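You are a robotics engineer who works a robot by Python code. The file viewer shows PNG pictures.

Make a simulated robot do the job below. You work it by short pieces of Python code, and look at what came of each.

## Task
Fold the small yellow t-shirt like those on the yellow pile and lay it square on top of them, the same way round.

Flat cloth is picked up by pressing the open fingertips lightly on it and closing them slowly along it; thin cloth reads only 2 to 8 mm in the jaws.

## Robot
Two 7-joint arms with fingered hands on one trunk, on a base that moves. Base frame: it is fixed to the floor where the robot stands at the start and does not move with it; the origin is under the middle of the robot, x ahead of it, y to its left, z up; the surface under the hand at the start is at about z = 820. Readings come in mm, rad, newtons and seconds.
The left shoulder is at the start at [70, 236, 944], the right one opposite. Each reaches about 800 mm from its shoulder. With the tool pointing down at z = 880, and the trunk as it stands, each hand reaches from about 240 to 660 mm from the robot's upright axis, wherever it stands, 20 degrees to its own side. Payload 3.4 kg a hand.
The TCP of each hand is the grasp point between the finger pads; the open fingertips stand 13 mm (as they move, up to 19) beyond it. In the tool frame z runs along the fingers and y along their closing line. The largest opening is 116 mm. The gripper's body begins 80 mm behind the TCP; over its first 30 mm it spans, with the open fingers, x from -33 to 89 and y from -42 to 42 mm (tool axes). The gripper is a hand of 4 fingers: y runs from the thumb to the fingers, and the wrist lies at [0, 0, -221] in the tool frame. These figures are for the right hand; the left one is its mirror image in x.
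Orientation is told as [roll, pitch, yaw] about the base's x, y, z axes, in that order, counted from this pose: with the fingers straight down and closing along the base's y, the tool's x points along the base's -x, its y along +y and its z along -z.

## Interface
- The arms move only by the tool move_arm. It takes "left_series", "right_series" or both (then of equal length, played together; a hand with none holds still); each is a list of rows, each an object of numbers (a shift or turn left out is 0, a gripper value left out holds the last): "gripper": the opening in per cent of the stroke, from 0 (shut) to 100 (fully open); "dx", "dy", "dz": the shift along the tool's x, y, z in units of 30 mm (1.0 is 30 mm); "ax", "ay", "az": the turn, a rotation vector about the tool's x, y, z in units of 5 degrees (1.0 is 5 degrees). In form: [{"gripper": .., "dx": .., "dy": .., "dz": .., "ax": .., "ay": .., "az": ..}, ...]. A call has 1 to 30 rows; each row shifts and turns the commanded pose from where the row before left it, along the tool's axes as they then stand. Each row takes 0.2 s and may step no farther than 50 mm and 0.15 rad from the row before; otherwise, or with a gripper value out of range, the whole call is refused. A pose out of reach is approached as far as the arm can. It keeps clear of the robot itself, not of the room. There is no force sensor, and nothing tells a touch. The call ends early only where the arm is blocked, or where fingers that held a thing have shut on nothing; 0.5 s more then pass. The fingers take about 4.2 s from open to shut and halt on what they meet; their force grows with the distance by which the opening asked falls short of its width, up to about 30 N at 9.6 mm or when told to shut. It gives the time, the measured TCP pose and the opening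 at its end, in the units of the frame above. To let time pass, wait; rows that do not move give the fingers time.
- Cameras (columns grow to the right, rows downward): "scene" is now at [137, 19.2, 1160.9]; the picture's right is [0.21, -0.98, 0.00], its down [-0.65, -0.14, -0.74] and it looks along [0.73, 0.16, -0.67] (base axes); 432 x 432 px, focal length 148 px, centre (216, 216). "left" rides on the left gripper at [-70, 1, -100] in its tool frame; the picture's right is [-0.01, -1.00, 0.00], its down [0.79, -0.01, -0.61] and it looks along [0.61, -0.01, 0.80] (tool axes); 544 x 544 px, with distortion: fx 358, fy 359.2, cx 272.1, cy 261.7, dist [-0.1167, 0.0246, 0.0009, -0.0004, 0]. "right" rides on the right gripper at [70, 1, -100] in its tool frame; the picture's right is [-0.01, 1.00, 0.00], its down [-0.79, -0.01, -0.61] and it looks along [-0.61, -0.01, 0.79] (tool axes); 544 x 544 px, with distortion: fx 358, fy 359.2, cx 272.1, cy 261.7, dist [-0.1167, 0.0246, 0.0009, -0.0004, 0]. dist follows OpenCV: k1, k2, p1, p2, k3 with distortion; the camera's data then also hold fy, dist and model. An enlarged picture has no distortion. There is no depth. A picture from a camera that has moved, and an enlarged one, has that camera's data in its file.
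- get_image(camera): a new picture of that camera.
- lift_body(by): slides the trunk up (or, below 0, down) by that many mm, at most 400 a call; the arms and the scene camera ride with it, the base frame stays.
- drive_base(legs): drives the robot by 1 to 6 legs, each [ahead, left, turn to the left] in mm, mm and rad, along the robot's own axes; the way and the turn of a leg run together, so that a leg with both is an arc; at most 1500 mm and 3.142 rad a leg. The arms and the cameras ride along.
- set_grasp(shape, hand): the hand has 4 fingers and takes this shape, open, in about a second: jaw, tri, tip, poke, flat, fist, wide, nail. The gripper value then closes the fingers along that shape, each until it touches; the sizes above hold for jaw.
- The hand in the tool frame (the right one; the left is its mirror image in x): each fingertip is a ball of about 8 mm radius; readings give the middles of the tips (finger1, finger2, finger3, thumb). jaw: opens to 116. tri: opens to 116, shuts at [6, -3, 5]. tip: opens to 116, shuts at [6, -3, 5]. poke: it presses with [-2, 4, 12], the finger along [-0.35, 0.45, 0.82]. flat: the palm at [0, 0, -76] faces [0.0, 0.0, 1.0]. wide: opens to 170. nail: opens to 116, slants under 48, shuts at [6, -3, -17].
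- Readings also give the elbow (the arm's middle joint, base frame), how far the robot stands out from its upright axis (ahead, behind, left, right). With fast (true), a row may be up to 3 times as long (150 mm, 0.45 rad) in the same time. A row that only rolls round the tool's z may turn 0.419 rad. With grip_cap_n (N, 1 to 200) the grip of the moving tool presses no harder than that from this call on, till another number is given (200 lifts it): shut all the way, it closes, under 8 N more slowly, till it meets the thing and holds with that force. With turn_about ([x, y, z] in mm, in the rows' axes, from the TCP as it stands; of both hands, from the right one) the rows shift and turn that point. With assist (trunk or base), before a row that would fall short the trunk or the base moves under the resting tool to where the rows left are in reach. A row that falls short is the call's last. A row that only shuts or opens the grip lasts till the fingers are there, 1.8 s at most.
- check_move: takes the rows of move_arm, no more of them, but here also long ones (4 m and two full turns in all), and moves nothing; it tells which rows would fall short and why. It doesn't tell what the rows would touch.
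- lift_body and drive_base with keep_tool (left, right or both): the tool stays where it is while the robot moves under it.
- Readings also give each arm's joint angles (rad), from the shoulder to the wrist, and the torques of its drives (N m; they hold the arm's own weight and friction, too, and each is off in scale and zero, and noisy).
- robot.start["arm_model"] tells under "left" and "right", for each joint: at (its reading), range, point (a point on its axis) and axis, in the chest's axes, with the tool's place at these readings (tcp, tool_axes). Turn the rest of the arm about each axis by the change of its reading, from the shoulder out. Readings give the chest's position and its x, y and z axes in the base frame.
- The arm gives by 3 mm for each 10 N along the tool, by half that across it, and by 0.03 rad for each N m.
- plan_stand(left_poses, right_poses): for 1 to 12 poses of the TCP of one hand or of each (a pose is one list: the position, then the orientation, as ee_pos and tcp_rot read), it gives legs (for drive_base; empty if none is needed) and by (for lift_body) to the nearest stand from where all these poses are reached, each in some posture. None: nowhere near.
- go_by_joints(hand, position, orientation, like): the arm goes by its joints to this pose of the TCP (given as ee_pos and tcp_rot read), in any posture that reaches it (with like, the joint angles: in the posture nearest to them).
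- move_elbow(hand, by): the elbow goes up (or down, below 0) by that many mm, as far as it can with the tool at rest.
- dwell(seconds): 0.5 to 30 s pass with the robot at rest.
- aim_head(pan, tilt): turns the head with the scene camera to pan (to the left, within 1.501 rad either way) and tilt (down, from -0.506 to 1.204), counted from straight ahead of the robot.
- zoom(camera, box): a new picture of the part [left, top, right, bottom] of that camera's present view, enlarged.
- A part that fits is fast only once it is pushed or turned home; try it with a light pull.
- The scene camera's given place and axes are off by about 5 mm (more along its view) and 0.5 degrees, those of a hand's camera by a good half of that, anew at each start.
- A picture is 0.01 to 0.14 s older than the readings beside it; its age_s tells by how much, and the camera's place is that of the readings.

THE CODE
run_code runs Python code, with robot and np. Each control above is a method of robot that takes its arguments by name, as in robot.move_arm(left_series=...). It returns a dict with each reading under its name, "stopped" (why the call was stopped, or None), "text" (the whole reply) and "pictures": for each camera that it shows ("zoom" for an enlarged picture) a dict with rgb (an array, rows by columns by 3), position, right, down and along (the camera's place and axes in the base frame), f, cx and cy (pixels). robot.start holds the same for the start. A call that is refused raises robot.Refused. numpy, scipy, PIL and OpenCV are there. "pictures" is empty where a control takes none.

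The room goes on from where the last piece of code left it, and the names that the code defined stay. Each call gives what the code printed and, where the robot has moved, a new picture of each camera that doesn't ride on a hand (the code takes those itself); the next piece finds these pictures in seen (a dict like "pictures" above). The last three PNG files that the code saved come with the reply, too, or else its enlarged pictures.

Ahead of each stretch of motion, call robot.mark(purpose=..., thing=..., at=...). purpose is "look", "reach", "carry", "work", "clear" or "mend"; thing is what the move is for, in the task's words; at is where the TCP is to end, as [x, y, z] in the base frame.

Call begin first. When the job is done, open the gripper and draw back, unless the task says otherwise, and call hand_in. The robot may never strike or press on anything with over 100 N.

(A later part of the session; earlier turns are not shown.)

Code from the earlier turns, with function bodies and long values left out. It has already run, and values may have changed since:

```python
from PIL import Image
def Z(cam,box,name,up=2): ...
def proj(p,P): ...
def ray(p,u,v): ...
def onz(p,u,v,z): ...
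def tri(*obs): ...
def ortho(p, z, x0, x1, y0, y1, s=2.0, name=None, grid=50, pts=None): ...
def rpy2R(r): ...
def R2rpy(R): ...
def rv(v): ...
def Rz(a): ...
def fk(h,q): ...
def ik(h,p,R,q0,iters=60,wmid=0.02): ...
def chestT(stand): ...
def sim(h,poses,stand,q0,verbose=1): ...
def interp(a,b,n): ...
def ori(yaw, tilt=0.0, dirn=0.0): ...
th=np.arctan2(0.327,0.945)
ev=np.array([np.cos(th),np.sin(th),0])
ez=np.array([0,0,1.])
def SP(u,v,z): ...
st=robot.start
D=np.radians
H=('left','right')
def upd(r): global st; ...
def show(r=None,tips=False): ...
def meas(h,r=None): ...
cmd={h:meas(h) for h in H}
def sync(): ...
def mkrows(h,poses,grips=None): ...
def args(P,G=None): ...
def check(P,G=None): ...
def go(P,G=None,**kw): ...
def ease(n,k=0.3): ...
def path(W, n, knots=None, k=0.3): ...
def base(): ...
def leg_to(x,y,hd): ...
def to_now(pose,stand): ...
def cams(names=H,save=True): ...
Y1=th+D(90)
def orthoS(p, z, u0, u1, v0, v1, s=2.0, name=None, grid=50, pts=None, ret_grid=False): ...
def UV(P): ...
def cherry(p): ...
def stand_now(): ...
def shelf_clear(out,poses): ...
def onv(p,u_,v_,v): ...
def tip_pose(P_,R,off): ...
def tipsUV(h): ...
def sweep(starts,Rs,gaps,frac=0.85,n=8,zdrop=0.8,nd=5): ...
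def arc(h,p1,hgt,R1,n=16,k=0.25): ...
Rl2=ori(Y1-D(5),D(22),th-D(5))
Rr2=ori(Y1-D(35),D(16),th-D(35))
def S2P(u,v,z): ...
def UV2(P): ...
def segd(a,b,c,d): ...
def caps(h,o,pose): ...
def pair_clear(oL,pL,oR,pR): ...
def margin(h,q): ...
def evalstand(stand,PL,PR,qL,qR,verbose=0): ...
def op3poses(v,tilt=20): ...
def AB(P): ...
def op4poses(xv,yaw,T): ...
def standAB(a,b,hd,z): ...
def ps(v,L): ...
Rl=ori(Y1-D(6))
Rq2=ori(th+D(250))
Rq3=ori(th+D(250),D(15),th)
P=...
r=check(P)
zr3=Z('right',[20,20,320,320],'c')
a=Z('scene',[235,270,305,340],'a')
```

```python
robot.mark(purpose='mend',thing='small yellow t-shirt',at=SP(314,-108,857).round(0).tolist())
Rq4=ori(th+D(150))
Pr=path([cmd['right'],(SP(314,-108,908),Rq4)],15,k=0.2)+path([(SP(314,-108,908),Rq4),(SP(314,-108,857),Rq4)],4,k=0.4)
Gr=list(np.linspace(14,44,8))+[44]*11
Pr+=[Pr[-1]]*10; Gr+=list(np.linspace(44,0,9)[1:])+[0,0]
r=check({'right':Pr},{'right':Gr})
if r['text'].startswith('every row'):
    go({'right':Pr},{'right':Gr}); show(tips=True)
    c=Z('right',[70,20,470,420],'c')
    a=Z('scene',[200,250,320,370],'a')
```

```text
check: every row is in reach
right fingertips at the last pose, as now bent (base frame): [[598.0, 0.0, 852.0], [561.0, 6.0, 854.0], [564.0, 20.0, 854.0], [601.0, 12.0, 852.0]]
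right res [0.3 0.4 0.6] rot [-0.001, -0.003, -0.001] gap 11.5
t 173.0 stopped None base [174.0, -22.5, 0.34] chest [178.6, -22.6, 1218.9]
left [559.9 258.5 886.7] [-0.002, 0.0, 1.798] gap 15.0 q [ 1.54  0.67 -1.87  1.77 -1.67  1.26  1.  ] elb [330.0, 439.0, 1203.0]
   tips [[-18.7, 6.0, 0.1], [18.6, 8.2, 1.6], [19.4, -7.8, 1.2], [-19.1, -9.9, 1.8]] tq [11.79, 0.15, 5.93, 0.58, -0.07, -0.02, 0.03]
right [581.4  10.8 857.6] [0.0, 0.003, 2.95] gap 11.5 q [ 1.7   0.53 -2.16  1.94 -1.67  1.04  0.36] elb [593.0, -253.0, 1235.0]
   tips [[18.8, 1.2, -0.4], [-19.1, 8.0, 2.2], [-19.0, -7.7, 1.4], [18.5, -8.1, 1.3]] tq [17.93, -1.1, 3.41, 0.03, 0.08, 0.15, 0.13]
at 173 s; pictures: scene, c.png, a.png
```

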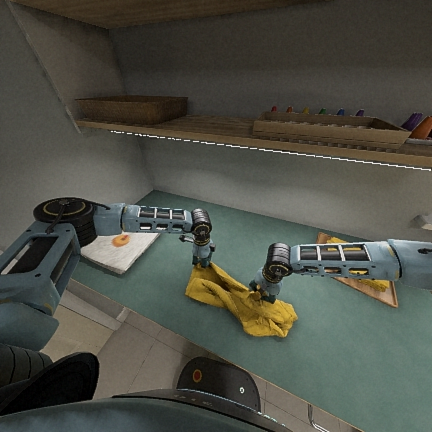

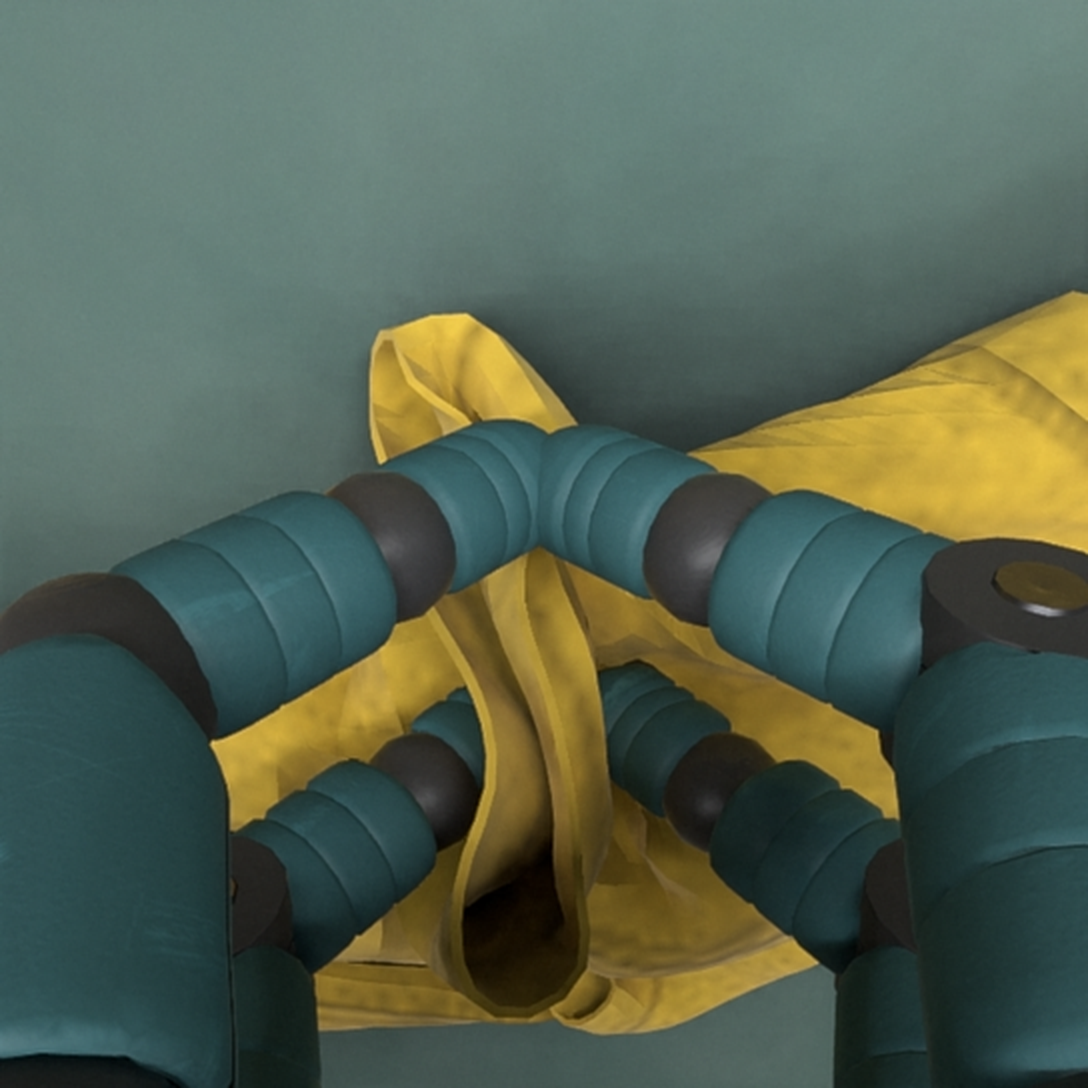

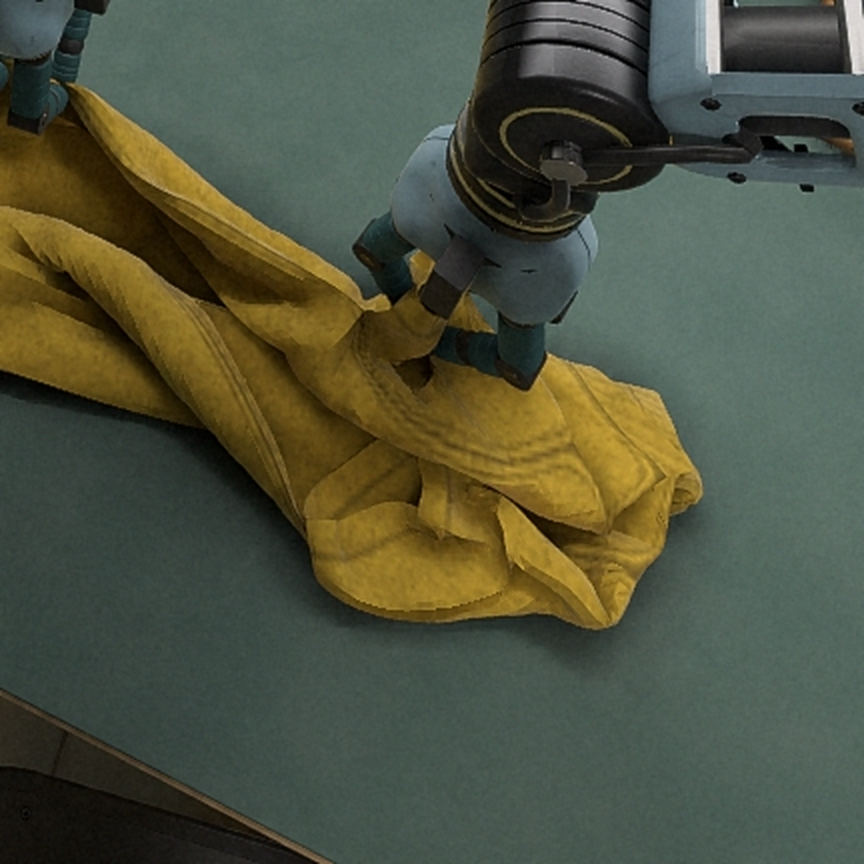

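```python
robot.mark(purpose='mend',thing='small yellow t-shirt',at=SP(352,112,850).round(0).tolist())
P={'left':path([cmd['left'],(SP(72,0,880),Rl),(SP(73,58,852),Rl)],22,k=0.2),
   'right':path([cmd['right'],(SP(322,-70,900),ori(th+D(142))),(SP(338,20,898),ori(th+D(128),D(5),th)),(SP(350,110,853),ori(th+D(118),D(14),th))],22,k=0.2)}
print([round(np.linalg.norm(x[0]-y[0])) for x,y in zip(P['left'],P['right'])])
r=check(P)
if r['text'].startswith('every row'):
    go(P); sync() if st['stopped'] else None; show()
    C27=cams()
    b=Z('scene',[160,195,340,375],'b')
    orthoS(b,824,-40,490,-330,180,1.9,'o2');
```

```text
[251, 251, 251, 252, 254, 255, 256, 258, 259, 261, 263, 265, 267, 269, 271, 273, 275, 277, 279, 280, 281, 282]
check: every row is in reach
left fingertips at the last pose, as now bent (base frame): [[649.0, 310.0, 853.0], [656.0, 272.0, 851.0], [671.0, 276.0, 851.0], [665.0, 313.0, 851.0]]
right fingertips at the last pose, as now bent (base frame): [[811.0, 33.0, 856.0], [781.0, 55.0, 848.0], [791.0, 66.0, 851.0], [818.0, 40.0, 857.0]]
STOPPED stopped in row 19 (right hand): the held thing left the tool; the commanded pose is now the measured one
left res [-10.   -3.2   6.9] rot [0.0, 0.0, -0.003] gap 15.0
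right res [-22.6  -5.1  17.8] rot [-0.02, 0.038, 0.044] gap 0.0
t 177.2 stopped stopped in row 19 (right hand): the held thing left the tool; the commanded pose is now the measured one base [174.0, -22.5, 0.34] chest [179.4, -22.4, 1218.2]
left [649.2 289.3 858.9] [0.0, 0.0, 1.796] gap 15.0 q [ 1.44  0.43 -1.81  1.22 -1.58  1.25  0.69] elb [375.0, 392.0, 1178.0]
right [776.3  42.6 870.8] [-0.176, 0.099, 2.429] gap 0.0 q [ 1.63  0.4  -2.1   1.28 -1.54  0.97  0.38] elb [595.0, -214.0, 1219.0]
at 178 s; pictures: scene, hands.png, b.png, o2.png
```

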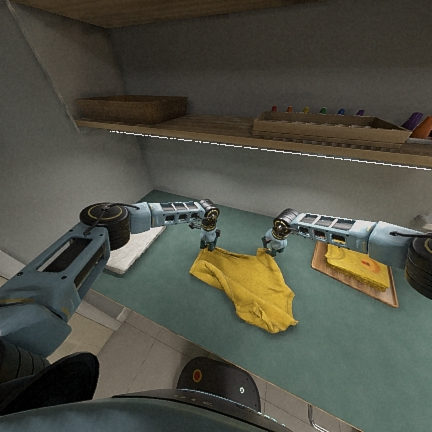

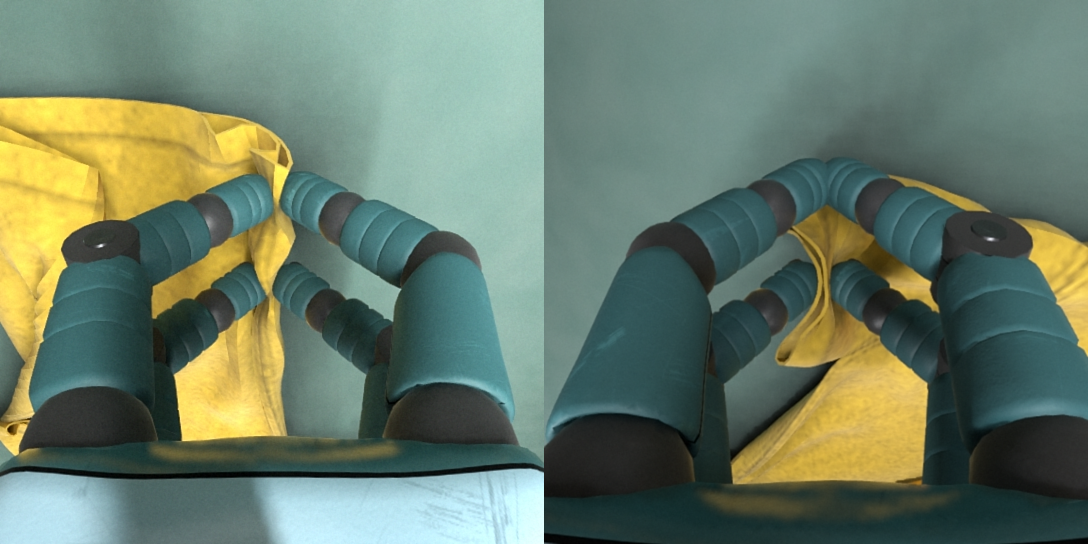

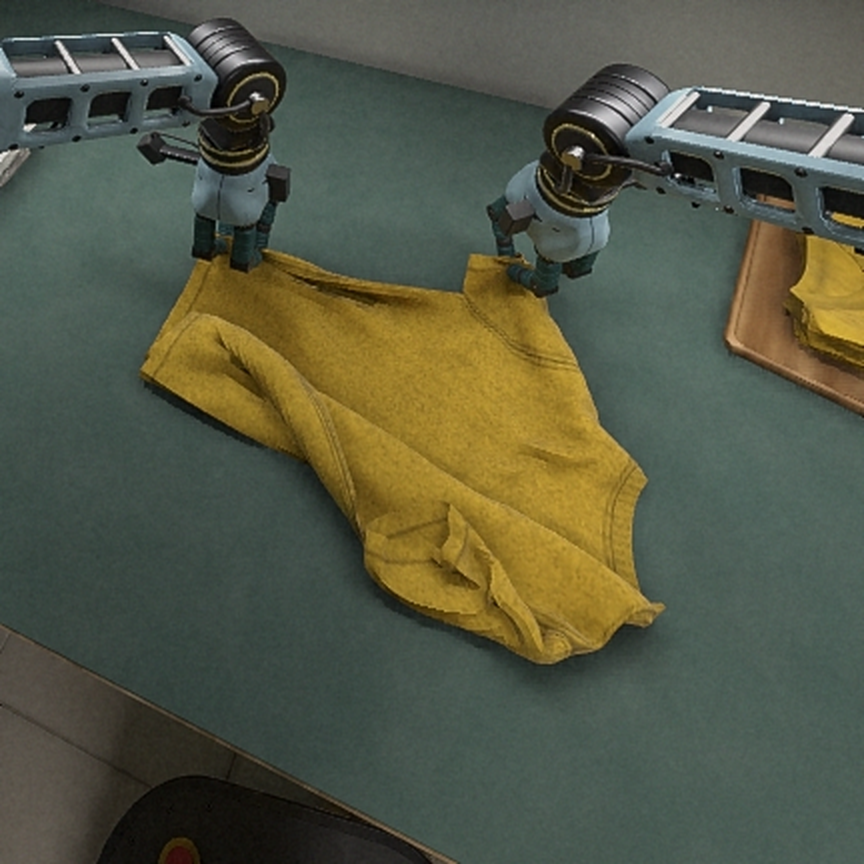

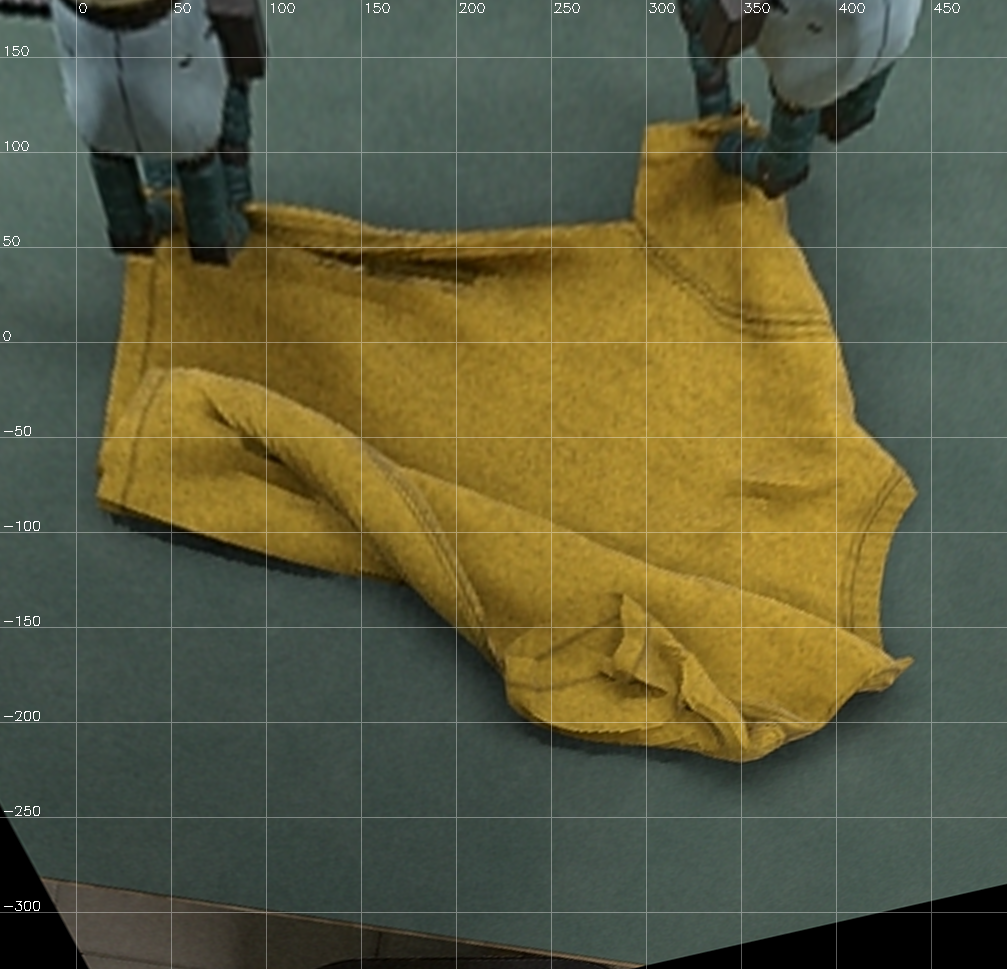

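```python
robot.mark(purpose='mend',thing='small yellow t-shirt',at=SP(305,-168,880).round(0).tolist())
pl,Rl_=cmd['left']; pr,Rr_=cmd['right']
Pl=[(pl+ev*(3+12*t)-ez*(10*min(1,2*t)),Rl_) for t in np.arange(1,6)/5]
Pr=[(pr+ev*14*t-ez*4*t,Rr_) for t in np.arange(1,6)/5]
Rl=ori(Y1-D(8)); Rq=ori(th+D(222))
Pl+=path([Pl[-1],(Pl[-1][0]+ev*4+ez*48,Rl),(SP(66,-30,892),Rl)],18,knots=[0,1,3],k=0.2)
Pr+=path([Pr[-1],(Pr[-1][0]+ev*4+ez*48,ori(th+D(130),D(8),th)),(SP(305,-168,900),Rq)],18,knots=[0,1,6],k=0.15)
P={'left':Pl,'right':Pr}; G={'left':[None,None,22,30,36]+[36]*18,'right':[12,18,24,30,36]+[36]*18}
r=check(P,G)
if r['text'].startswith('every row'):
    go(P,G); show()
    C28=cams(save=False)
    zl=Z('left',[90,40,490,440],'a'); zr4=Z('right',[70,0,470,400],'c')
    sc=Z('scene',[170,225,310,365],'b')
```

```text
check: every row is in reach
left fingertips at the last pose, as now bent (base frame): [[564.0, 288.0, 892.0], [570.0, 250.0, 891.0], [585.0, 253.0, 891.0], [580.0, 291.0, 890.0]]
right fingertips at the last pose, as now bent (base frame): [[535.0, 14.0, 894.0], [519.0, -21.0, 897.0], [506.0, -14.0, 897.0], [528.0, 17.0, 896.0]]
left res [0.1 0.1 0. ] rot [0.001, -0.003, 0.002] gap 36.4
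right res [-0.2 -0.3  0. ] rot [0.002, -0.001, -0.005] gap 35.7
t 183.7 stopped None base [174.0, -22.5, 0.34] chest [178.5, -22.7, 1217.8]
left [573.8 270.4 892. ] [-0.003, 0.0, 1.766] gap 36.4 q [ 1.52  0.67 -1.82  1.71 -1.66  1.29  0.91] elb [331.0, 437.9, 1199.0]
right [521.3  -1.  900. ] [0.0, 0.002, -2.08] gap 35.7 q [ 1.78  0.59 -2.1   2.21 -1.69  1.14 -0.7 ] elb [589.0, -269.0, 1253.0]
at 184 s; pictures: scene, a.png, c.png, b.png
```

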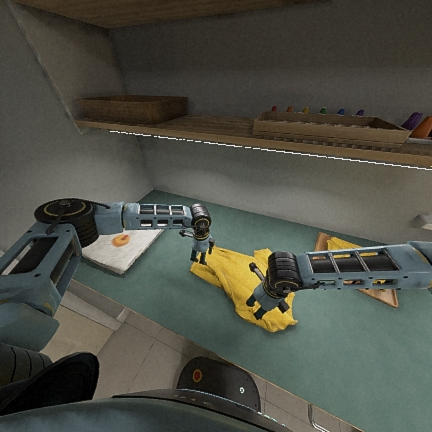

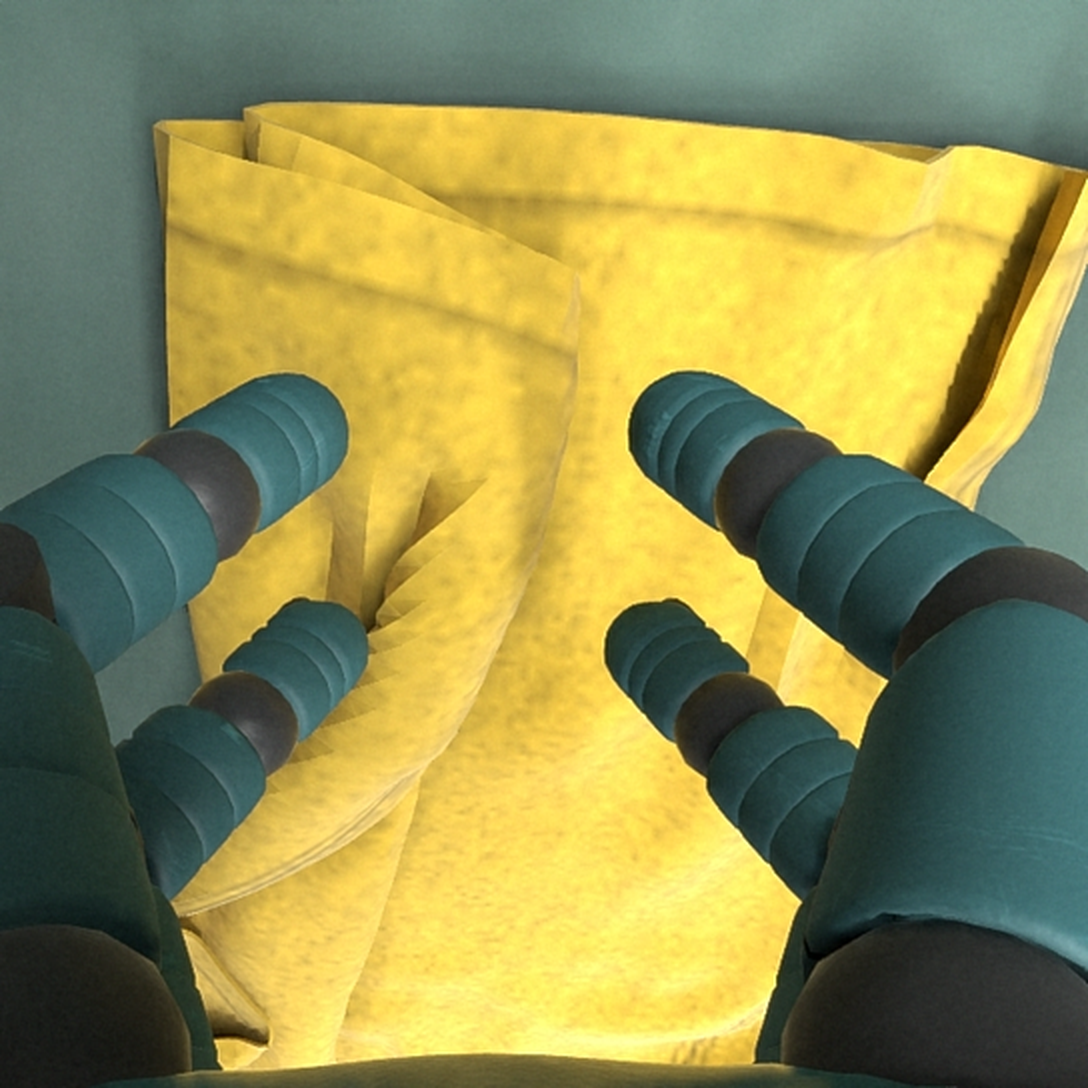

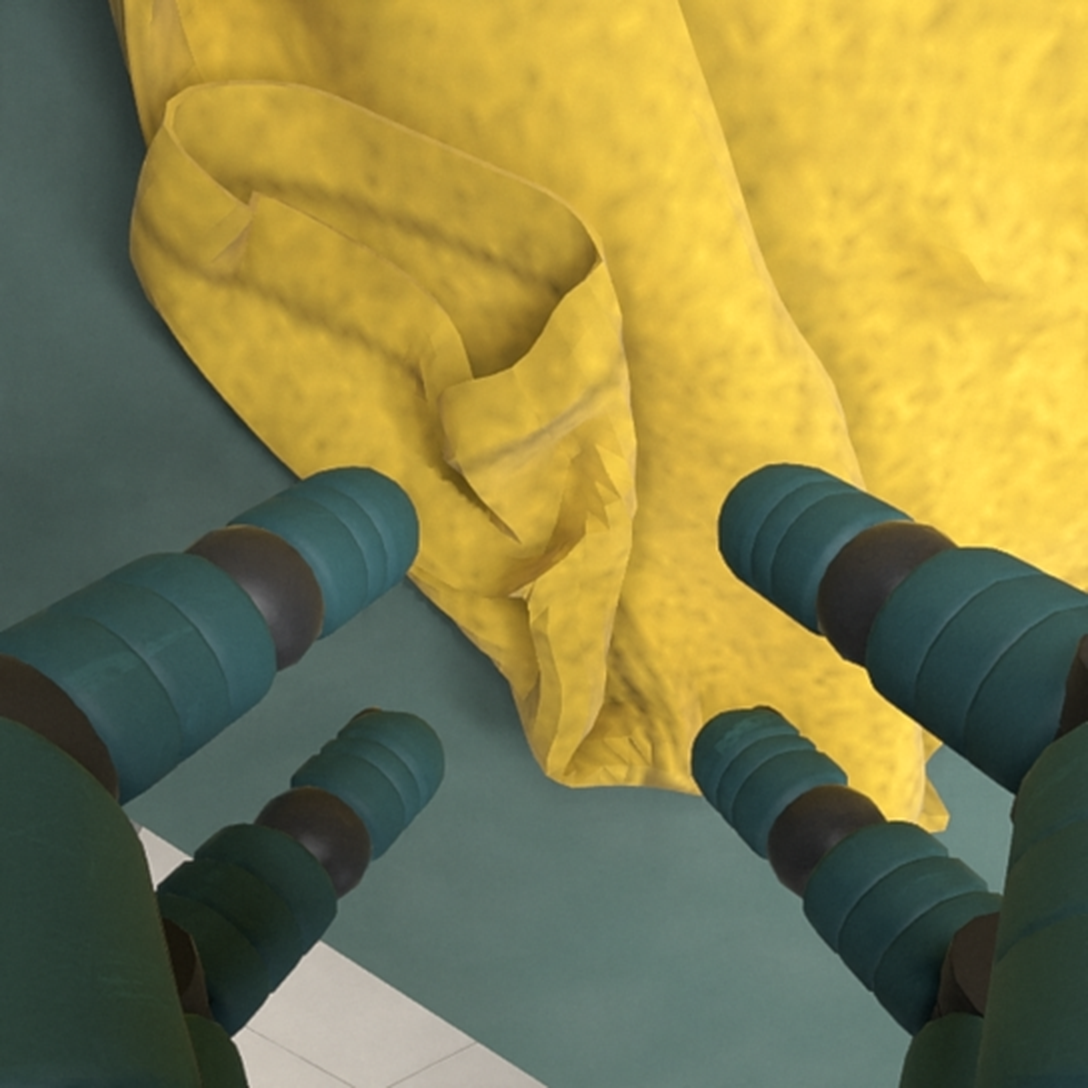

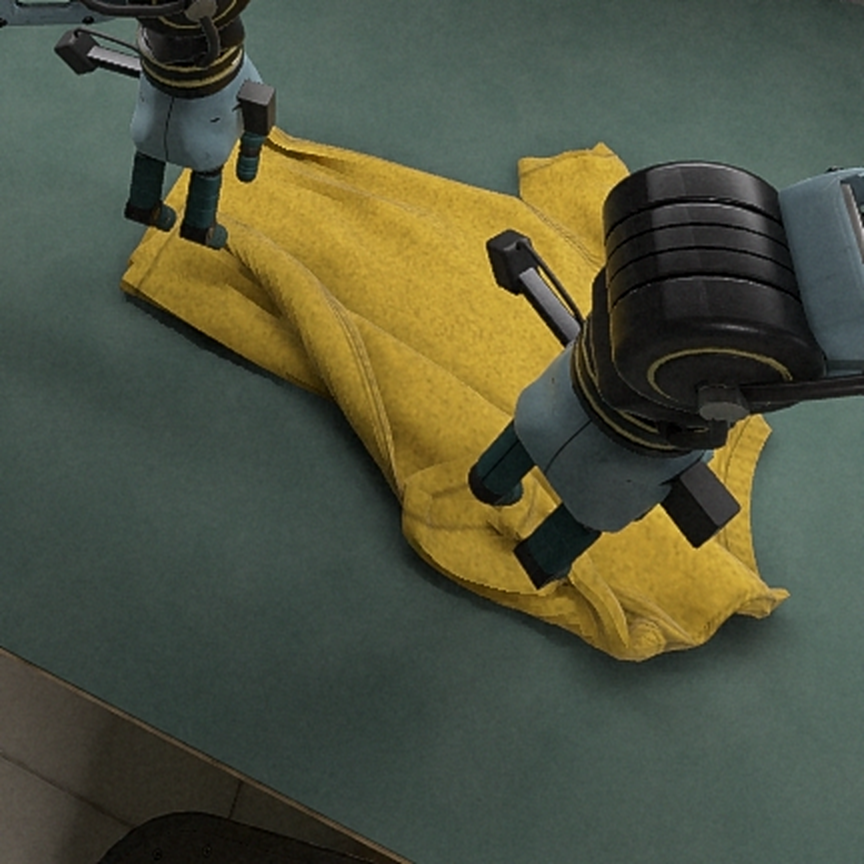

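```python
for n,s_,r_ in (('tip',(452,503),(600,260)),('cufffold',(437,553),(448,455)),('ridge end',(541,650),(555,775)),('notch',(489,583),(530,592)),('armcorner',(366,530),(168,110)),('pt',(470,583),(517,540))):
    X,e=tri((b,s_[0]/2,s_[1]/2),(zr4,r_[0]/2,r_[1]/2)); print(n,UV(X),e)
X,e=tri((b,190/2,316/2),(zl,578/2,272/2)); print('flap corner',UV(X),e)
im1=orthoS(zl,828,0,150,-110,40,3.6,ret_grid=True,grid=20,pts=tipsUV('left')); im2=orthoS(zr4,836,220,370,-250,-100,3.6,ret_grid=True,grid=20,pts=tipsUV('right'))
Image.fromarray(np.hstack([im1,im2])).save('o1.png')
```

```text
tip [ 287.72 -133.01  827.31] [1.2, 1.2]
cufffold [ 281.44 -174.26  840.52] [4.1, 4.1]
ridge end [ 348.56 -217.6   845.15] [1.5, 1.5]
notch [ 314.67 -185.69  842.13] [0.7, 0.7]
armcorner [ 222.08 -164.89  827.29] [3.9, 3.9]
pt [ 306.57 -184.08  828.36] [3.2, 3.2]
flap corner [ 42.86 -16.28 827.77] [6.0, 6.0]
at 184 s; pictures: o1.png
```

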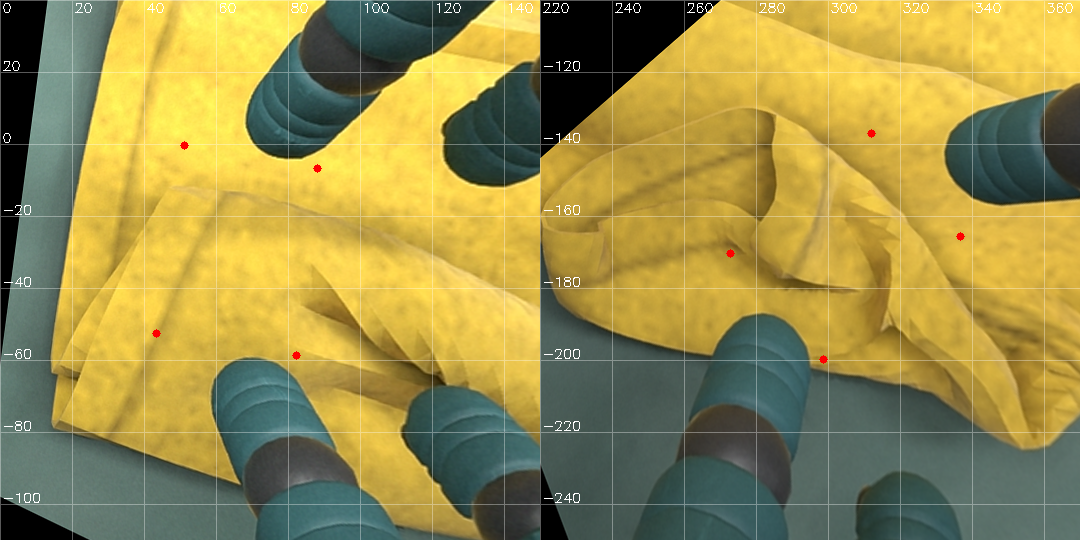

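```python
Rl=ori(Y1-D(15)); Rq=ori(th+D(217))
P,G=sweep({'left':SP(74,-31,838),'right':SP(313,-167,841.5)},{'left':Rl,'right':Rq},{'left':33,'right':32},frac={'left':0.85,'right':-0.5},n=7,nd=6)
print([UV(P[h][-1][0]) for h in H])
go(P,G); show(tips=True)
a=Z('left',[150,70,410,330],'a')
c=Z('right',[130,70,430,370],'c')
```

```text
[array([ 70.37, -44.55, 837.2 ]), array([ 306.61, -171.81,  840.7 ])]
left res [-0.3  0.2  0.2] rot [0.003, -0.004, 0.002] gap 17.8
right res [-0.6  0.   0.1] rot [0.0, 0.0, -0.001] gap 15.0
t 186.7 stopped None base [174.1, -22.5, 0.34] chest [178.5, -22.7, 1218.4]
left [561.1 261.6 837.4] [-0.004, -0.003, 1.644] gap 17.8 q [ 1.44  0.63 -1.9   1.69 -1.74  1.18  0.84] elb [336.0, 432.0, 1179.0]
   tips [[-19.1, 7.6, 0.1], [19.6, 7.8, 1.4], [18.9, -7.6, 0.9], [-19.1, -11.1, 1.3]] tq [10.94, 0.66, 4.99, 1.29, 0.07, 0.09, 0.03]
right [517.8  -3.4 840.8] [0.0, 0.0, -2.164] gap 15.0 q [ 1.64  0.55 -2.17  2.13 -1.85  1.06 -0.57] elb [593.0, -255.0, 1218.0]
   tips [[18.4, 5.9, 0.2], [-19.5, 8.4, 2.0], [-19.0, -8.4, 0.9], [19.0, -10.1, 1.8]] tq [15.64, -1.38, 3.37, 0.67, 0.11, 0.04, 0.09]
at 188 s; pictures: scene, a.png, c.png
```

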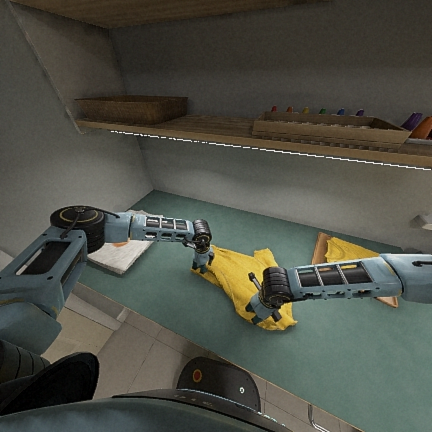

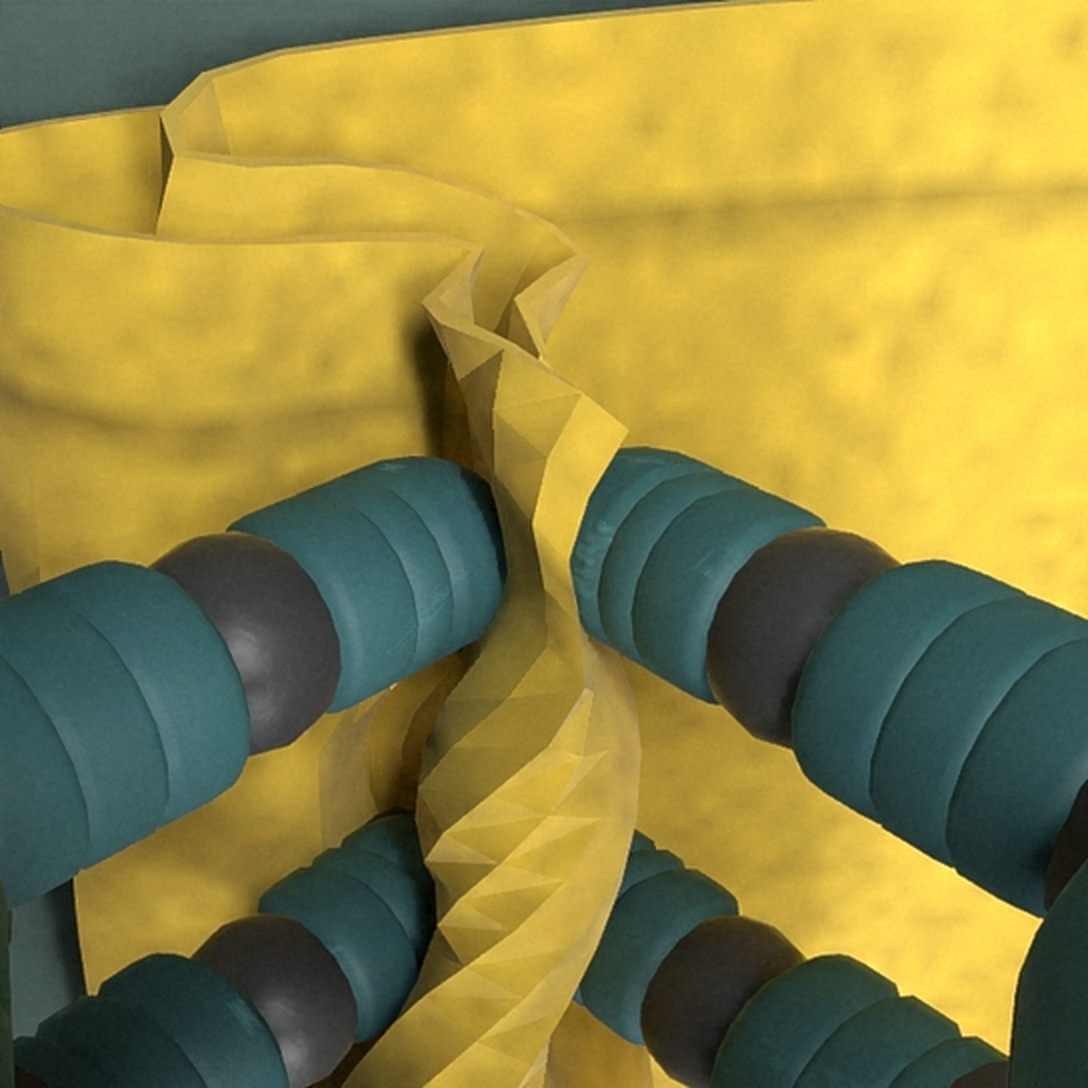

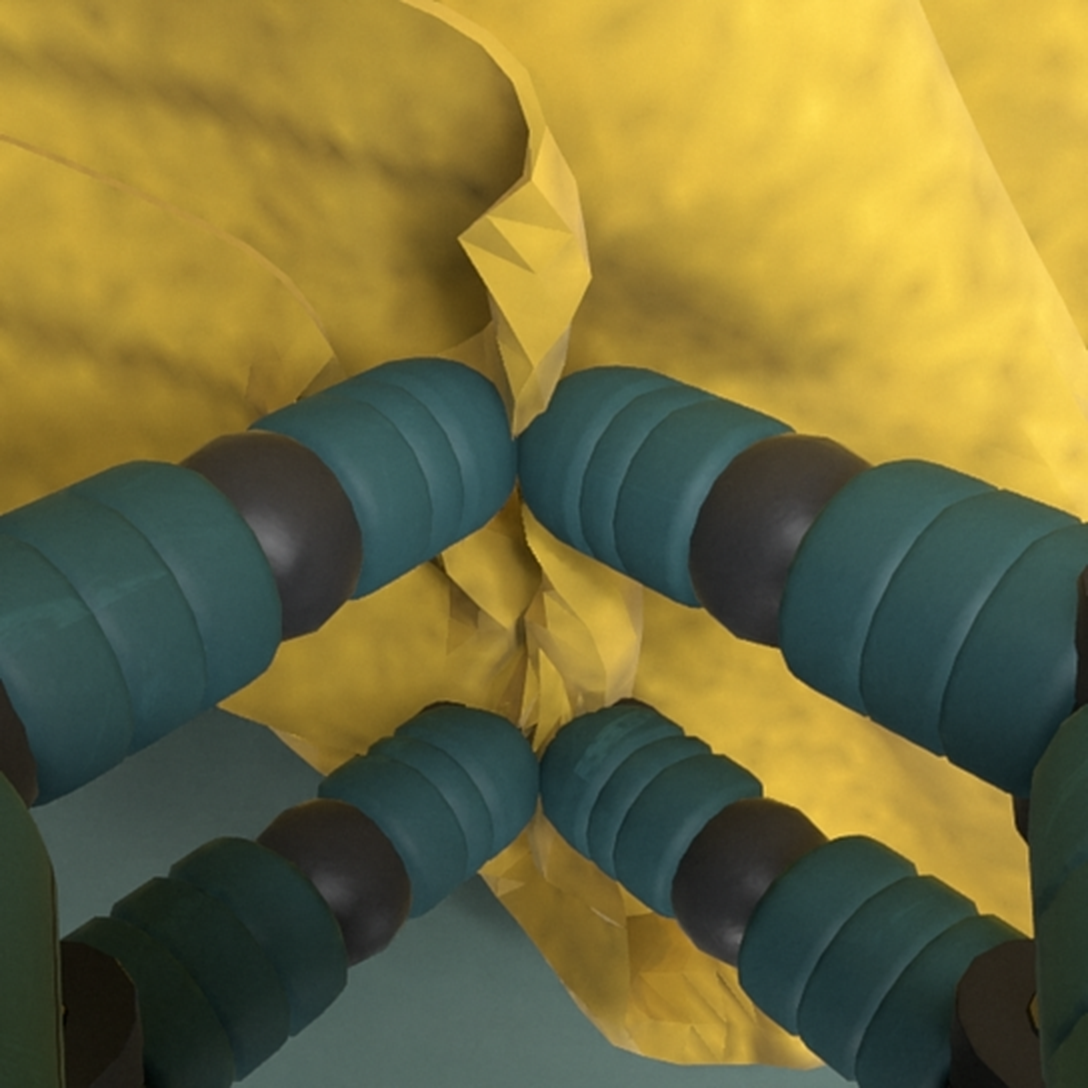

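```python
show(tips=True)
b=Z('scene',[160,205,340,385],'b')
orthoS(b,824,-40,490,-330,180,1.9,'o2')
import inspect
```

```text
t 186.7 stopped None base [174.1, -22.5, 0.34] chest [178.5, -22.7, 1218.4]
left [561.1 261.6 837.4] [-0.004, -0.003, 1.644] gap 17.8 q [ 1.44  0.63 -1.9   1.69 -1.74  1.18  0.84] elb [336.0, 432.0, 1179.0]
   tips [[-19.1, 7.6, 0.1], [19.6, 7.8, 1.4], [18.9, -7.6, 0.9], [-19.1, -11.1, 1.3]] tq [10.94, 0.66, 4.99, 1.29, 0.07, 0.09, 0.03]
right [517.8  -3.4 840.8] [0.0, 0.0, -2.164] gap 15.0 q [ 1.64  0.55 -2.17  2.13 -1.85  1.06 -0.57] elb [593.0, -255.0, 1218.0]
   tips [[18.4, 5.9, 0.2], [-19.5, 8.4, 2.0], [-19.0, -8.4, 0.9], [19.0, -10.1, 1.8]] tq [15.64, -1.38, 3.37, 0.67, 0.11, 0.04, 0.09]
at 192 s; pictures: b.png, o2.png
```

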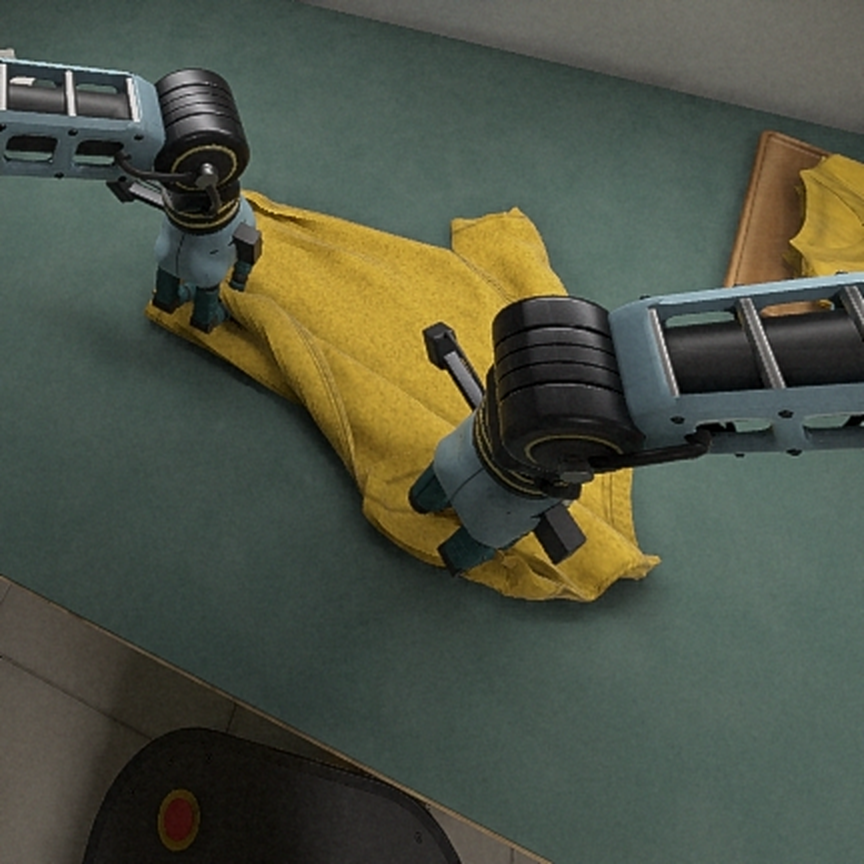

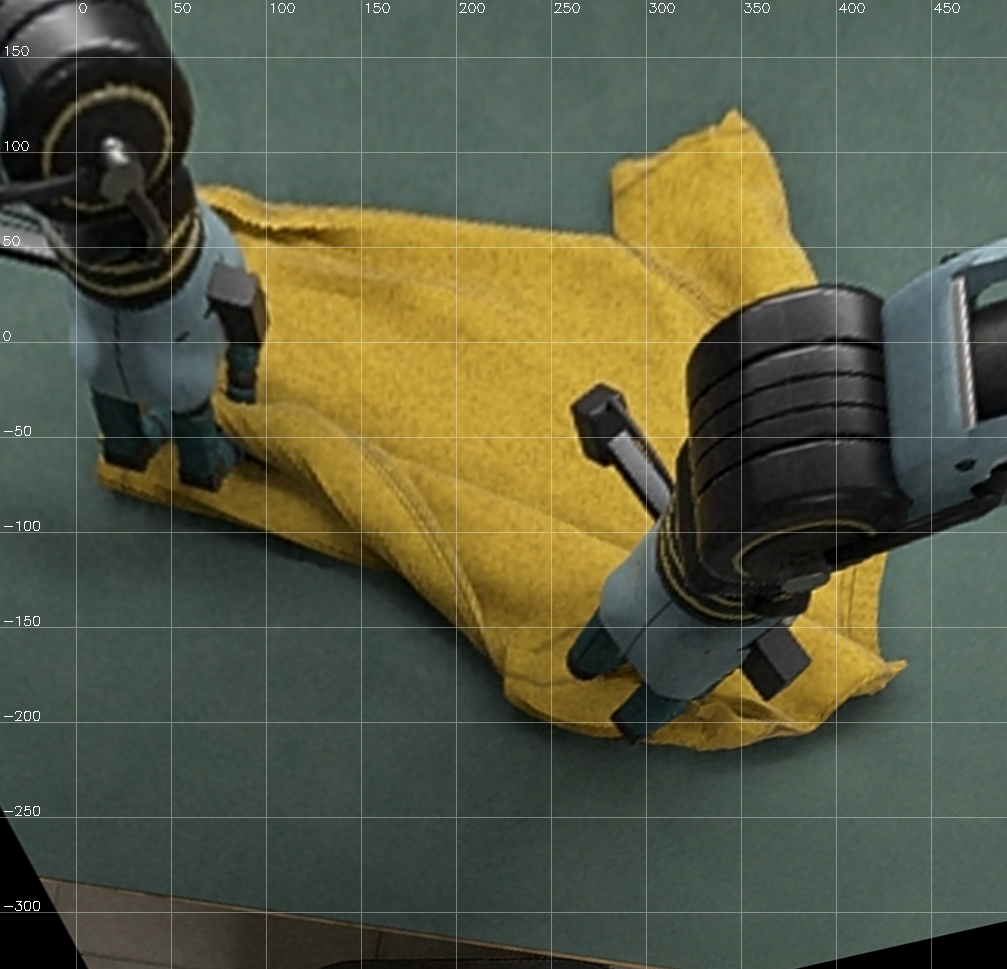

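```python
sync()
ev=SP(0,1,0)-SP(0,0,0); eu=SP(1,0,0)-SP(0,0,0)
pl=SP(68,-85,882); pr=SP(318,-200,902)
robot.mark(purpose='mend',thing='small yellow t-shirt',at=pl.tolist())
Rl1=ori(Y1-D(10)); Rr1=ori(th+D(210))
P={'left':path([cmd['left'],(SP(70,-52,857),Rl),(pl,Rl1)],7),'right':path([cmd['right'],(SP(309,-177,865),Rq),(pr,Rr1)],7)}
go(P,{'left':[0]*7,'right':[0]*7})
show(tips=True)
b=Z('scene',[160,205,340,385],'b')
c=cams()
```

```text
left res [0.7 0.6 0. ] rot [-0.006, 0.004, -0.001] gap 16.8
right res [0.1 0.2 0. ] rot [0.0, 0.004, -0.0] gap 14.7
t 193.6 stopped None base [174.0, -22.5, 0.34] chest [178.3, -22.7, 1218.9]
left [523.1 251.  882. ] [0.005, 0.005, 1.728] gap 16.8 q [ 1.52  0.75 -1.87  1.93 -1.72  1.27  1.02] elb [312.0, 452.0, 1199.0]
   tips [[-19.1, 7.6, 0.1], [19.6, 7.8, 1.4], [18.9, -7.6, 0.9], [-19.1, -11.1, 1.3]] tq [10.62, -0.2, 5.78, 0.92, -0.02, 0.01, 0.02]
right [495.6 -23.2 902. ] [-0.003, -0.002, -2.285] gap 14.7 q [ 1.78  0.66 -2.12  2.34 -1.75  1.15 -0.41] elb [586.0, -286.0, 1252.0]
   tips [[18.4, 5.9, 0.2], [-19.5, 8.4, 2.0], [-19.0, -8.4, 0.9], [19.0, -10.1, 1.8]] tq [15.56, -0.86, 2.95, 0.7, 0.11, 0.18, 0.14]
at 195 s; pictures: scene, b.png, hands.png
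```

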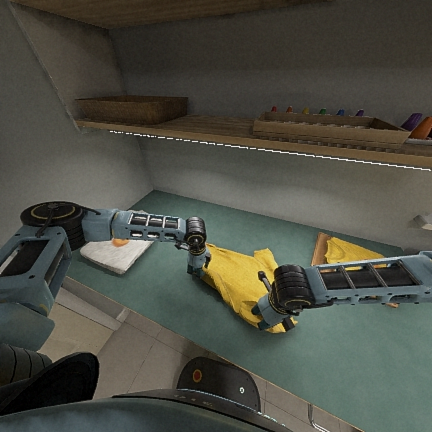

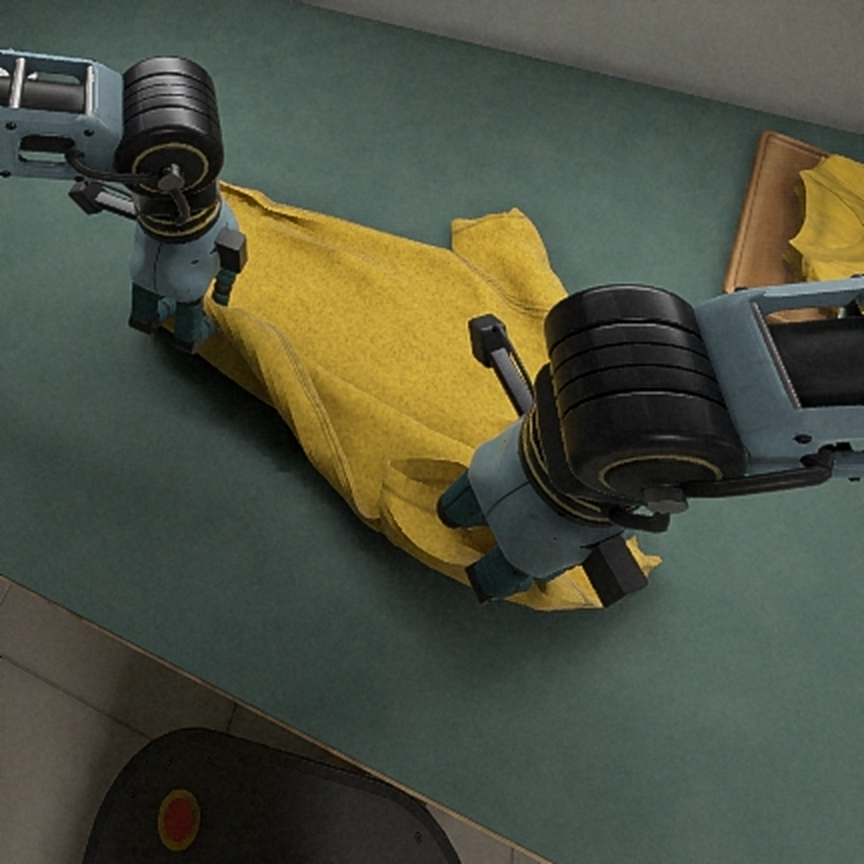

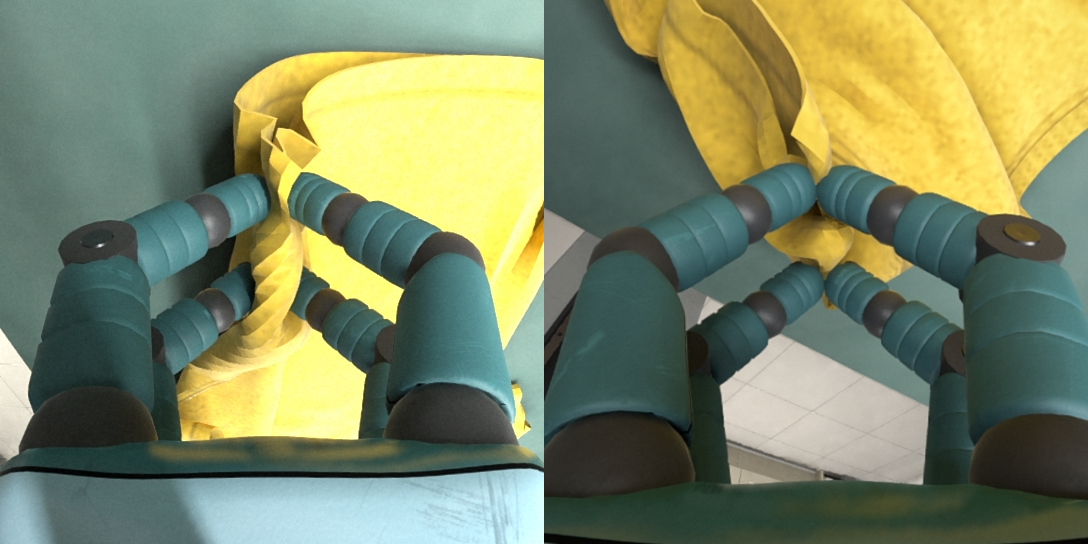

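```python
pl=SP(60,-175,875); pr=SP(345,-288,940)
robot.mark(purpose='mend',thing='small yellow t-shirt',at=pl.tolist())
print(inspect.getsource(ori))
Rl2=ori(Y1-D(3),D(-10),ev); Rr2=ori(th+D(204),D(-28),ev)
n=10
P={'left':path([cmd['left'],(SP(64,-130,890),ori(Y1-D(6),D(-4),ev)),(pl,Rl2)],n),'right':path([cmd['right'],(SP(332,-245,932),ori(th+D(207),D(-14),ev)),(pr,Rr2)],n)}
G={'left':[0]*n,'right':[0]*n}
r=check(P,G)
```

```text
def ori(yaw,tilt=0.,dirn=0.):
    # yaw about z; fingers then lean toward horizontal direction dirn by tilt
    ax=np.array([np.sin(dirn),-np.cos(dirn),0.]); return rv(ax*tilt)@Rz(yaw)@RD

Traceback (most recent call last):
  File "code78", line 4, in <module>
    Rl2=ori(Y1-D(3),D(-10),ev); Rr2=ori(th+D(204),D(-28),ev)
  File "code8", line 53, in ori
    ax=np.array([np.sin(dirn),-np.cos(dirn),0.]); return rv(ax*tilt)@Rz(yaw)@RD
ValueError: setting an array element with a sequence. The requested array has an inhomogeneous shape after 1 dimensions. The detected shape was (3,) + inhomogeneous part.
at 195 s; pictures: none, as the robot has not moved
```

```python
Rl2=ori(Y1-D(3),D(-10),Y1); Rr2=ori(th+D(204),D(-28),Y1)
n=10
P={'left':path([cmd['left'],(SP(64,-130,890),ori(Y1-D(6),D(-4),Y1)),(pl,Rl2)],n),'right':path([cmd['right'],(SP(332,-245,932),ori(th+D(207),D(-14),Y1)),(pr,Rr2)],n)}
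G={'left':[0]*n,'right':[0]*n}
r=check(P,G)
print(r.keys())
```

```text
check: every row is in reach
left fingertips at the last pose, as now bent (base frame): [[423.0, 245.0, 872.0], [433.0, 208.0, 878.0], [448.0, 213.0, 878.0], [441.0, 249.0, 871.0]]
right fingertips at the last pose, as now bent (base frame): [[439.0, -70.0, 939.0], [413.0, -96.0, 946.0], [402.0, -85.0, 939.0], [429.0, -60.0, 930.0]]
dict_keys(['stopped', 'text', 'every row is in reach', 'left fingertips at the last pose, as now bent (base frame)', 'right fingertips at the last pose, as now bent (base frame)', 'pictures'])
at 198 s; pictures: scene
```

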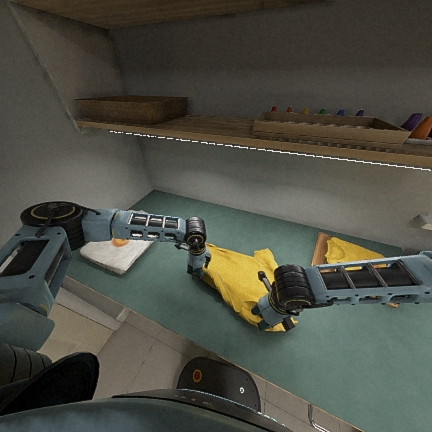

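```python
go(P,G)
show(tips=True)
b=Z('scene',[160,205,340,385],'b')
orthoS(b,824,-40,490,-330,180,1.9,'o2')
c=cams()
```

```text
left res [-0.   0.1  0.6] rot [-0.006, 0.006, -0.004] gap 16.8
right res [ 0.3  0.  -0.4] rot [-0.001, -0.001, 0.001] gap 14.7
t 204.3 stopped None base [174.0, -22.5, 0.34] chest [177.7, -22.3, 1217.8]
left [434.7 228.7 875.6] [-0.002, 0.178, 1.848] gap 16.8 q [ 1.46  1.05 -1.92  2.3  -1.86  1.11  1.22] elb [235.0, 486.0, 1191.1]
   tips [[-19.1, 7.0, -0.6], [19.6, 7.8, 1.4], [18.9, -7.6, 0.9], [-19.1, -11.1, 1.3]] tq [7.91, 0.52, 4.66, 1.87, 0.07, -0.11, 0.05]
right [421.5 -77.7 939.6] [0.454, -0.192, -2.433] gap 14.7 q [ 1.83  0.22 -2.04  2.4  -1.45  1.53  0.1 ] elb [583.0, -167.0, 1274.0]
   tips [[18.4, 5.9, 0.2], [-19.4, 7.9, 1.8], [-19.0, -8.4, 0.9], [19.0, -10.1, 1.8]] tq [13.26, -0.48, 2.72, 0.55, 0.44, 0.57, 0.17]
at 207 s; pictures: scene, b.png, o2.png, hands.png
```

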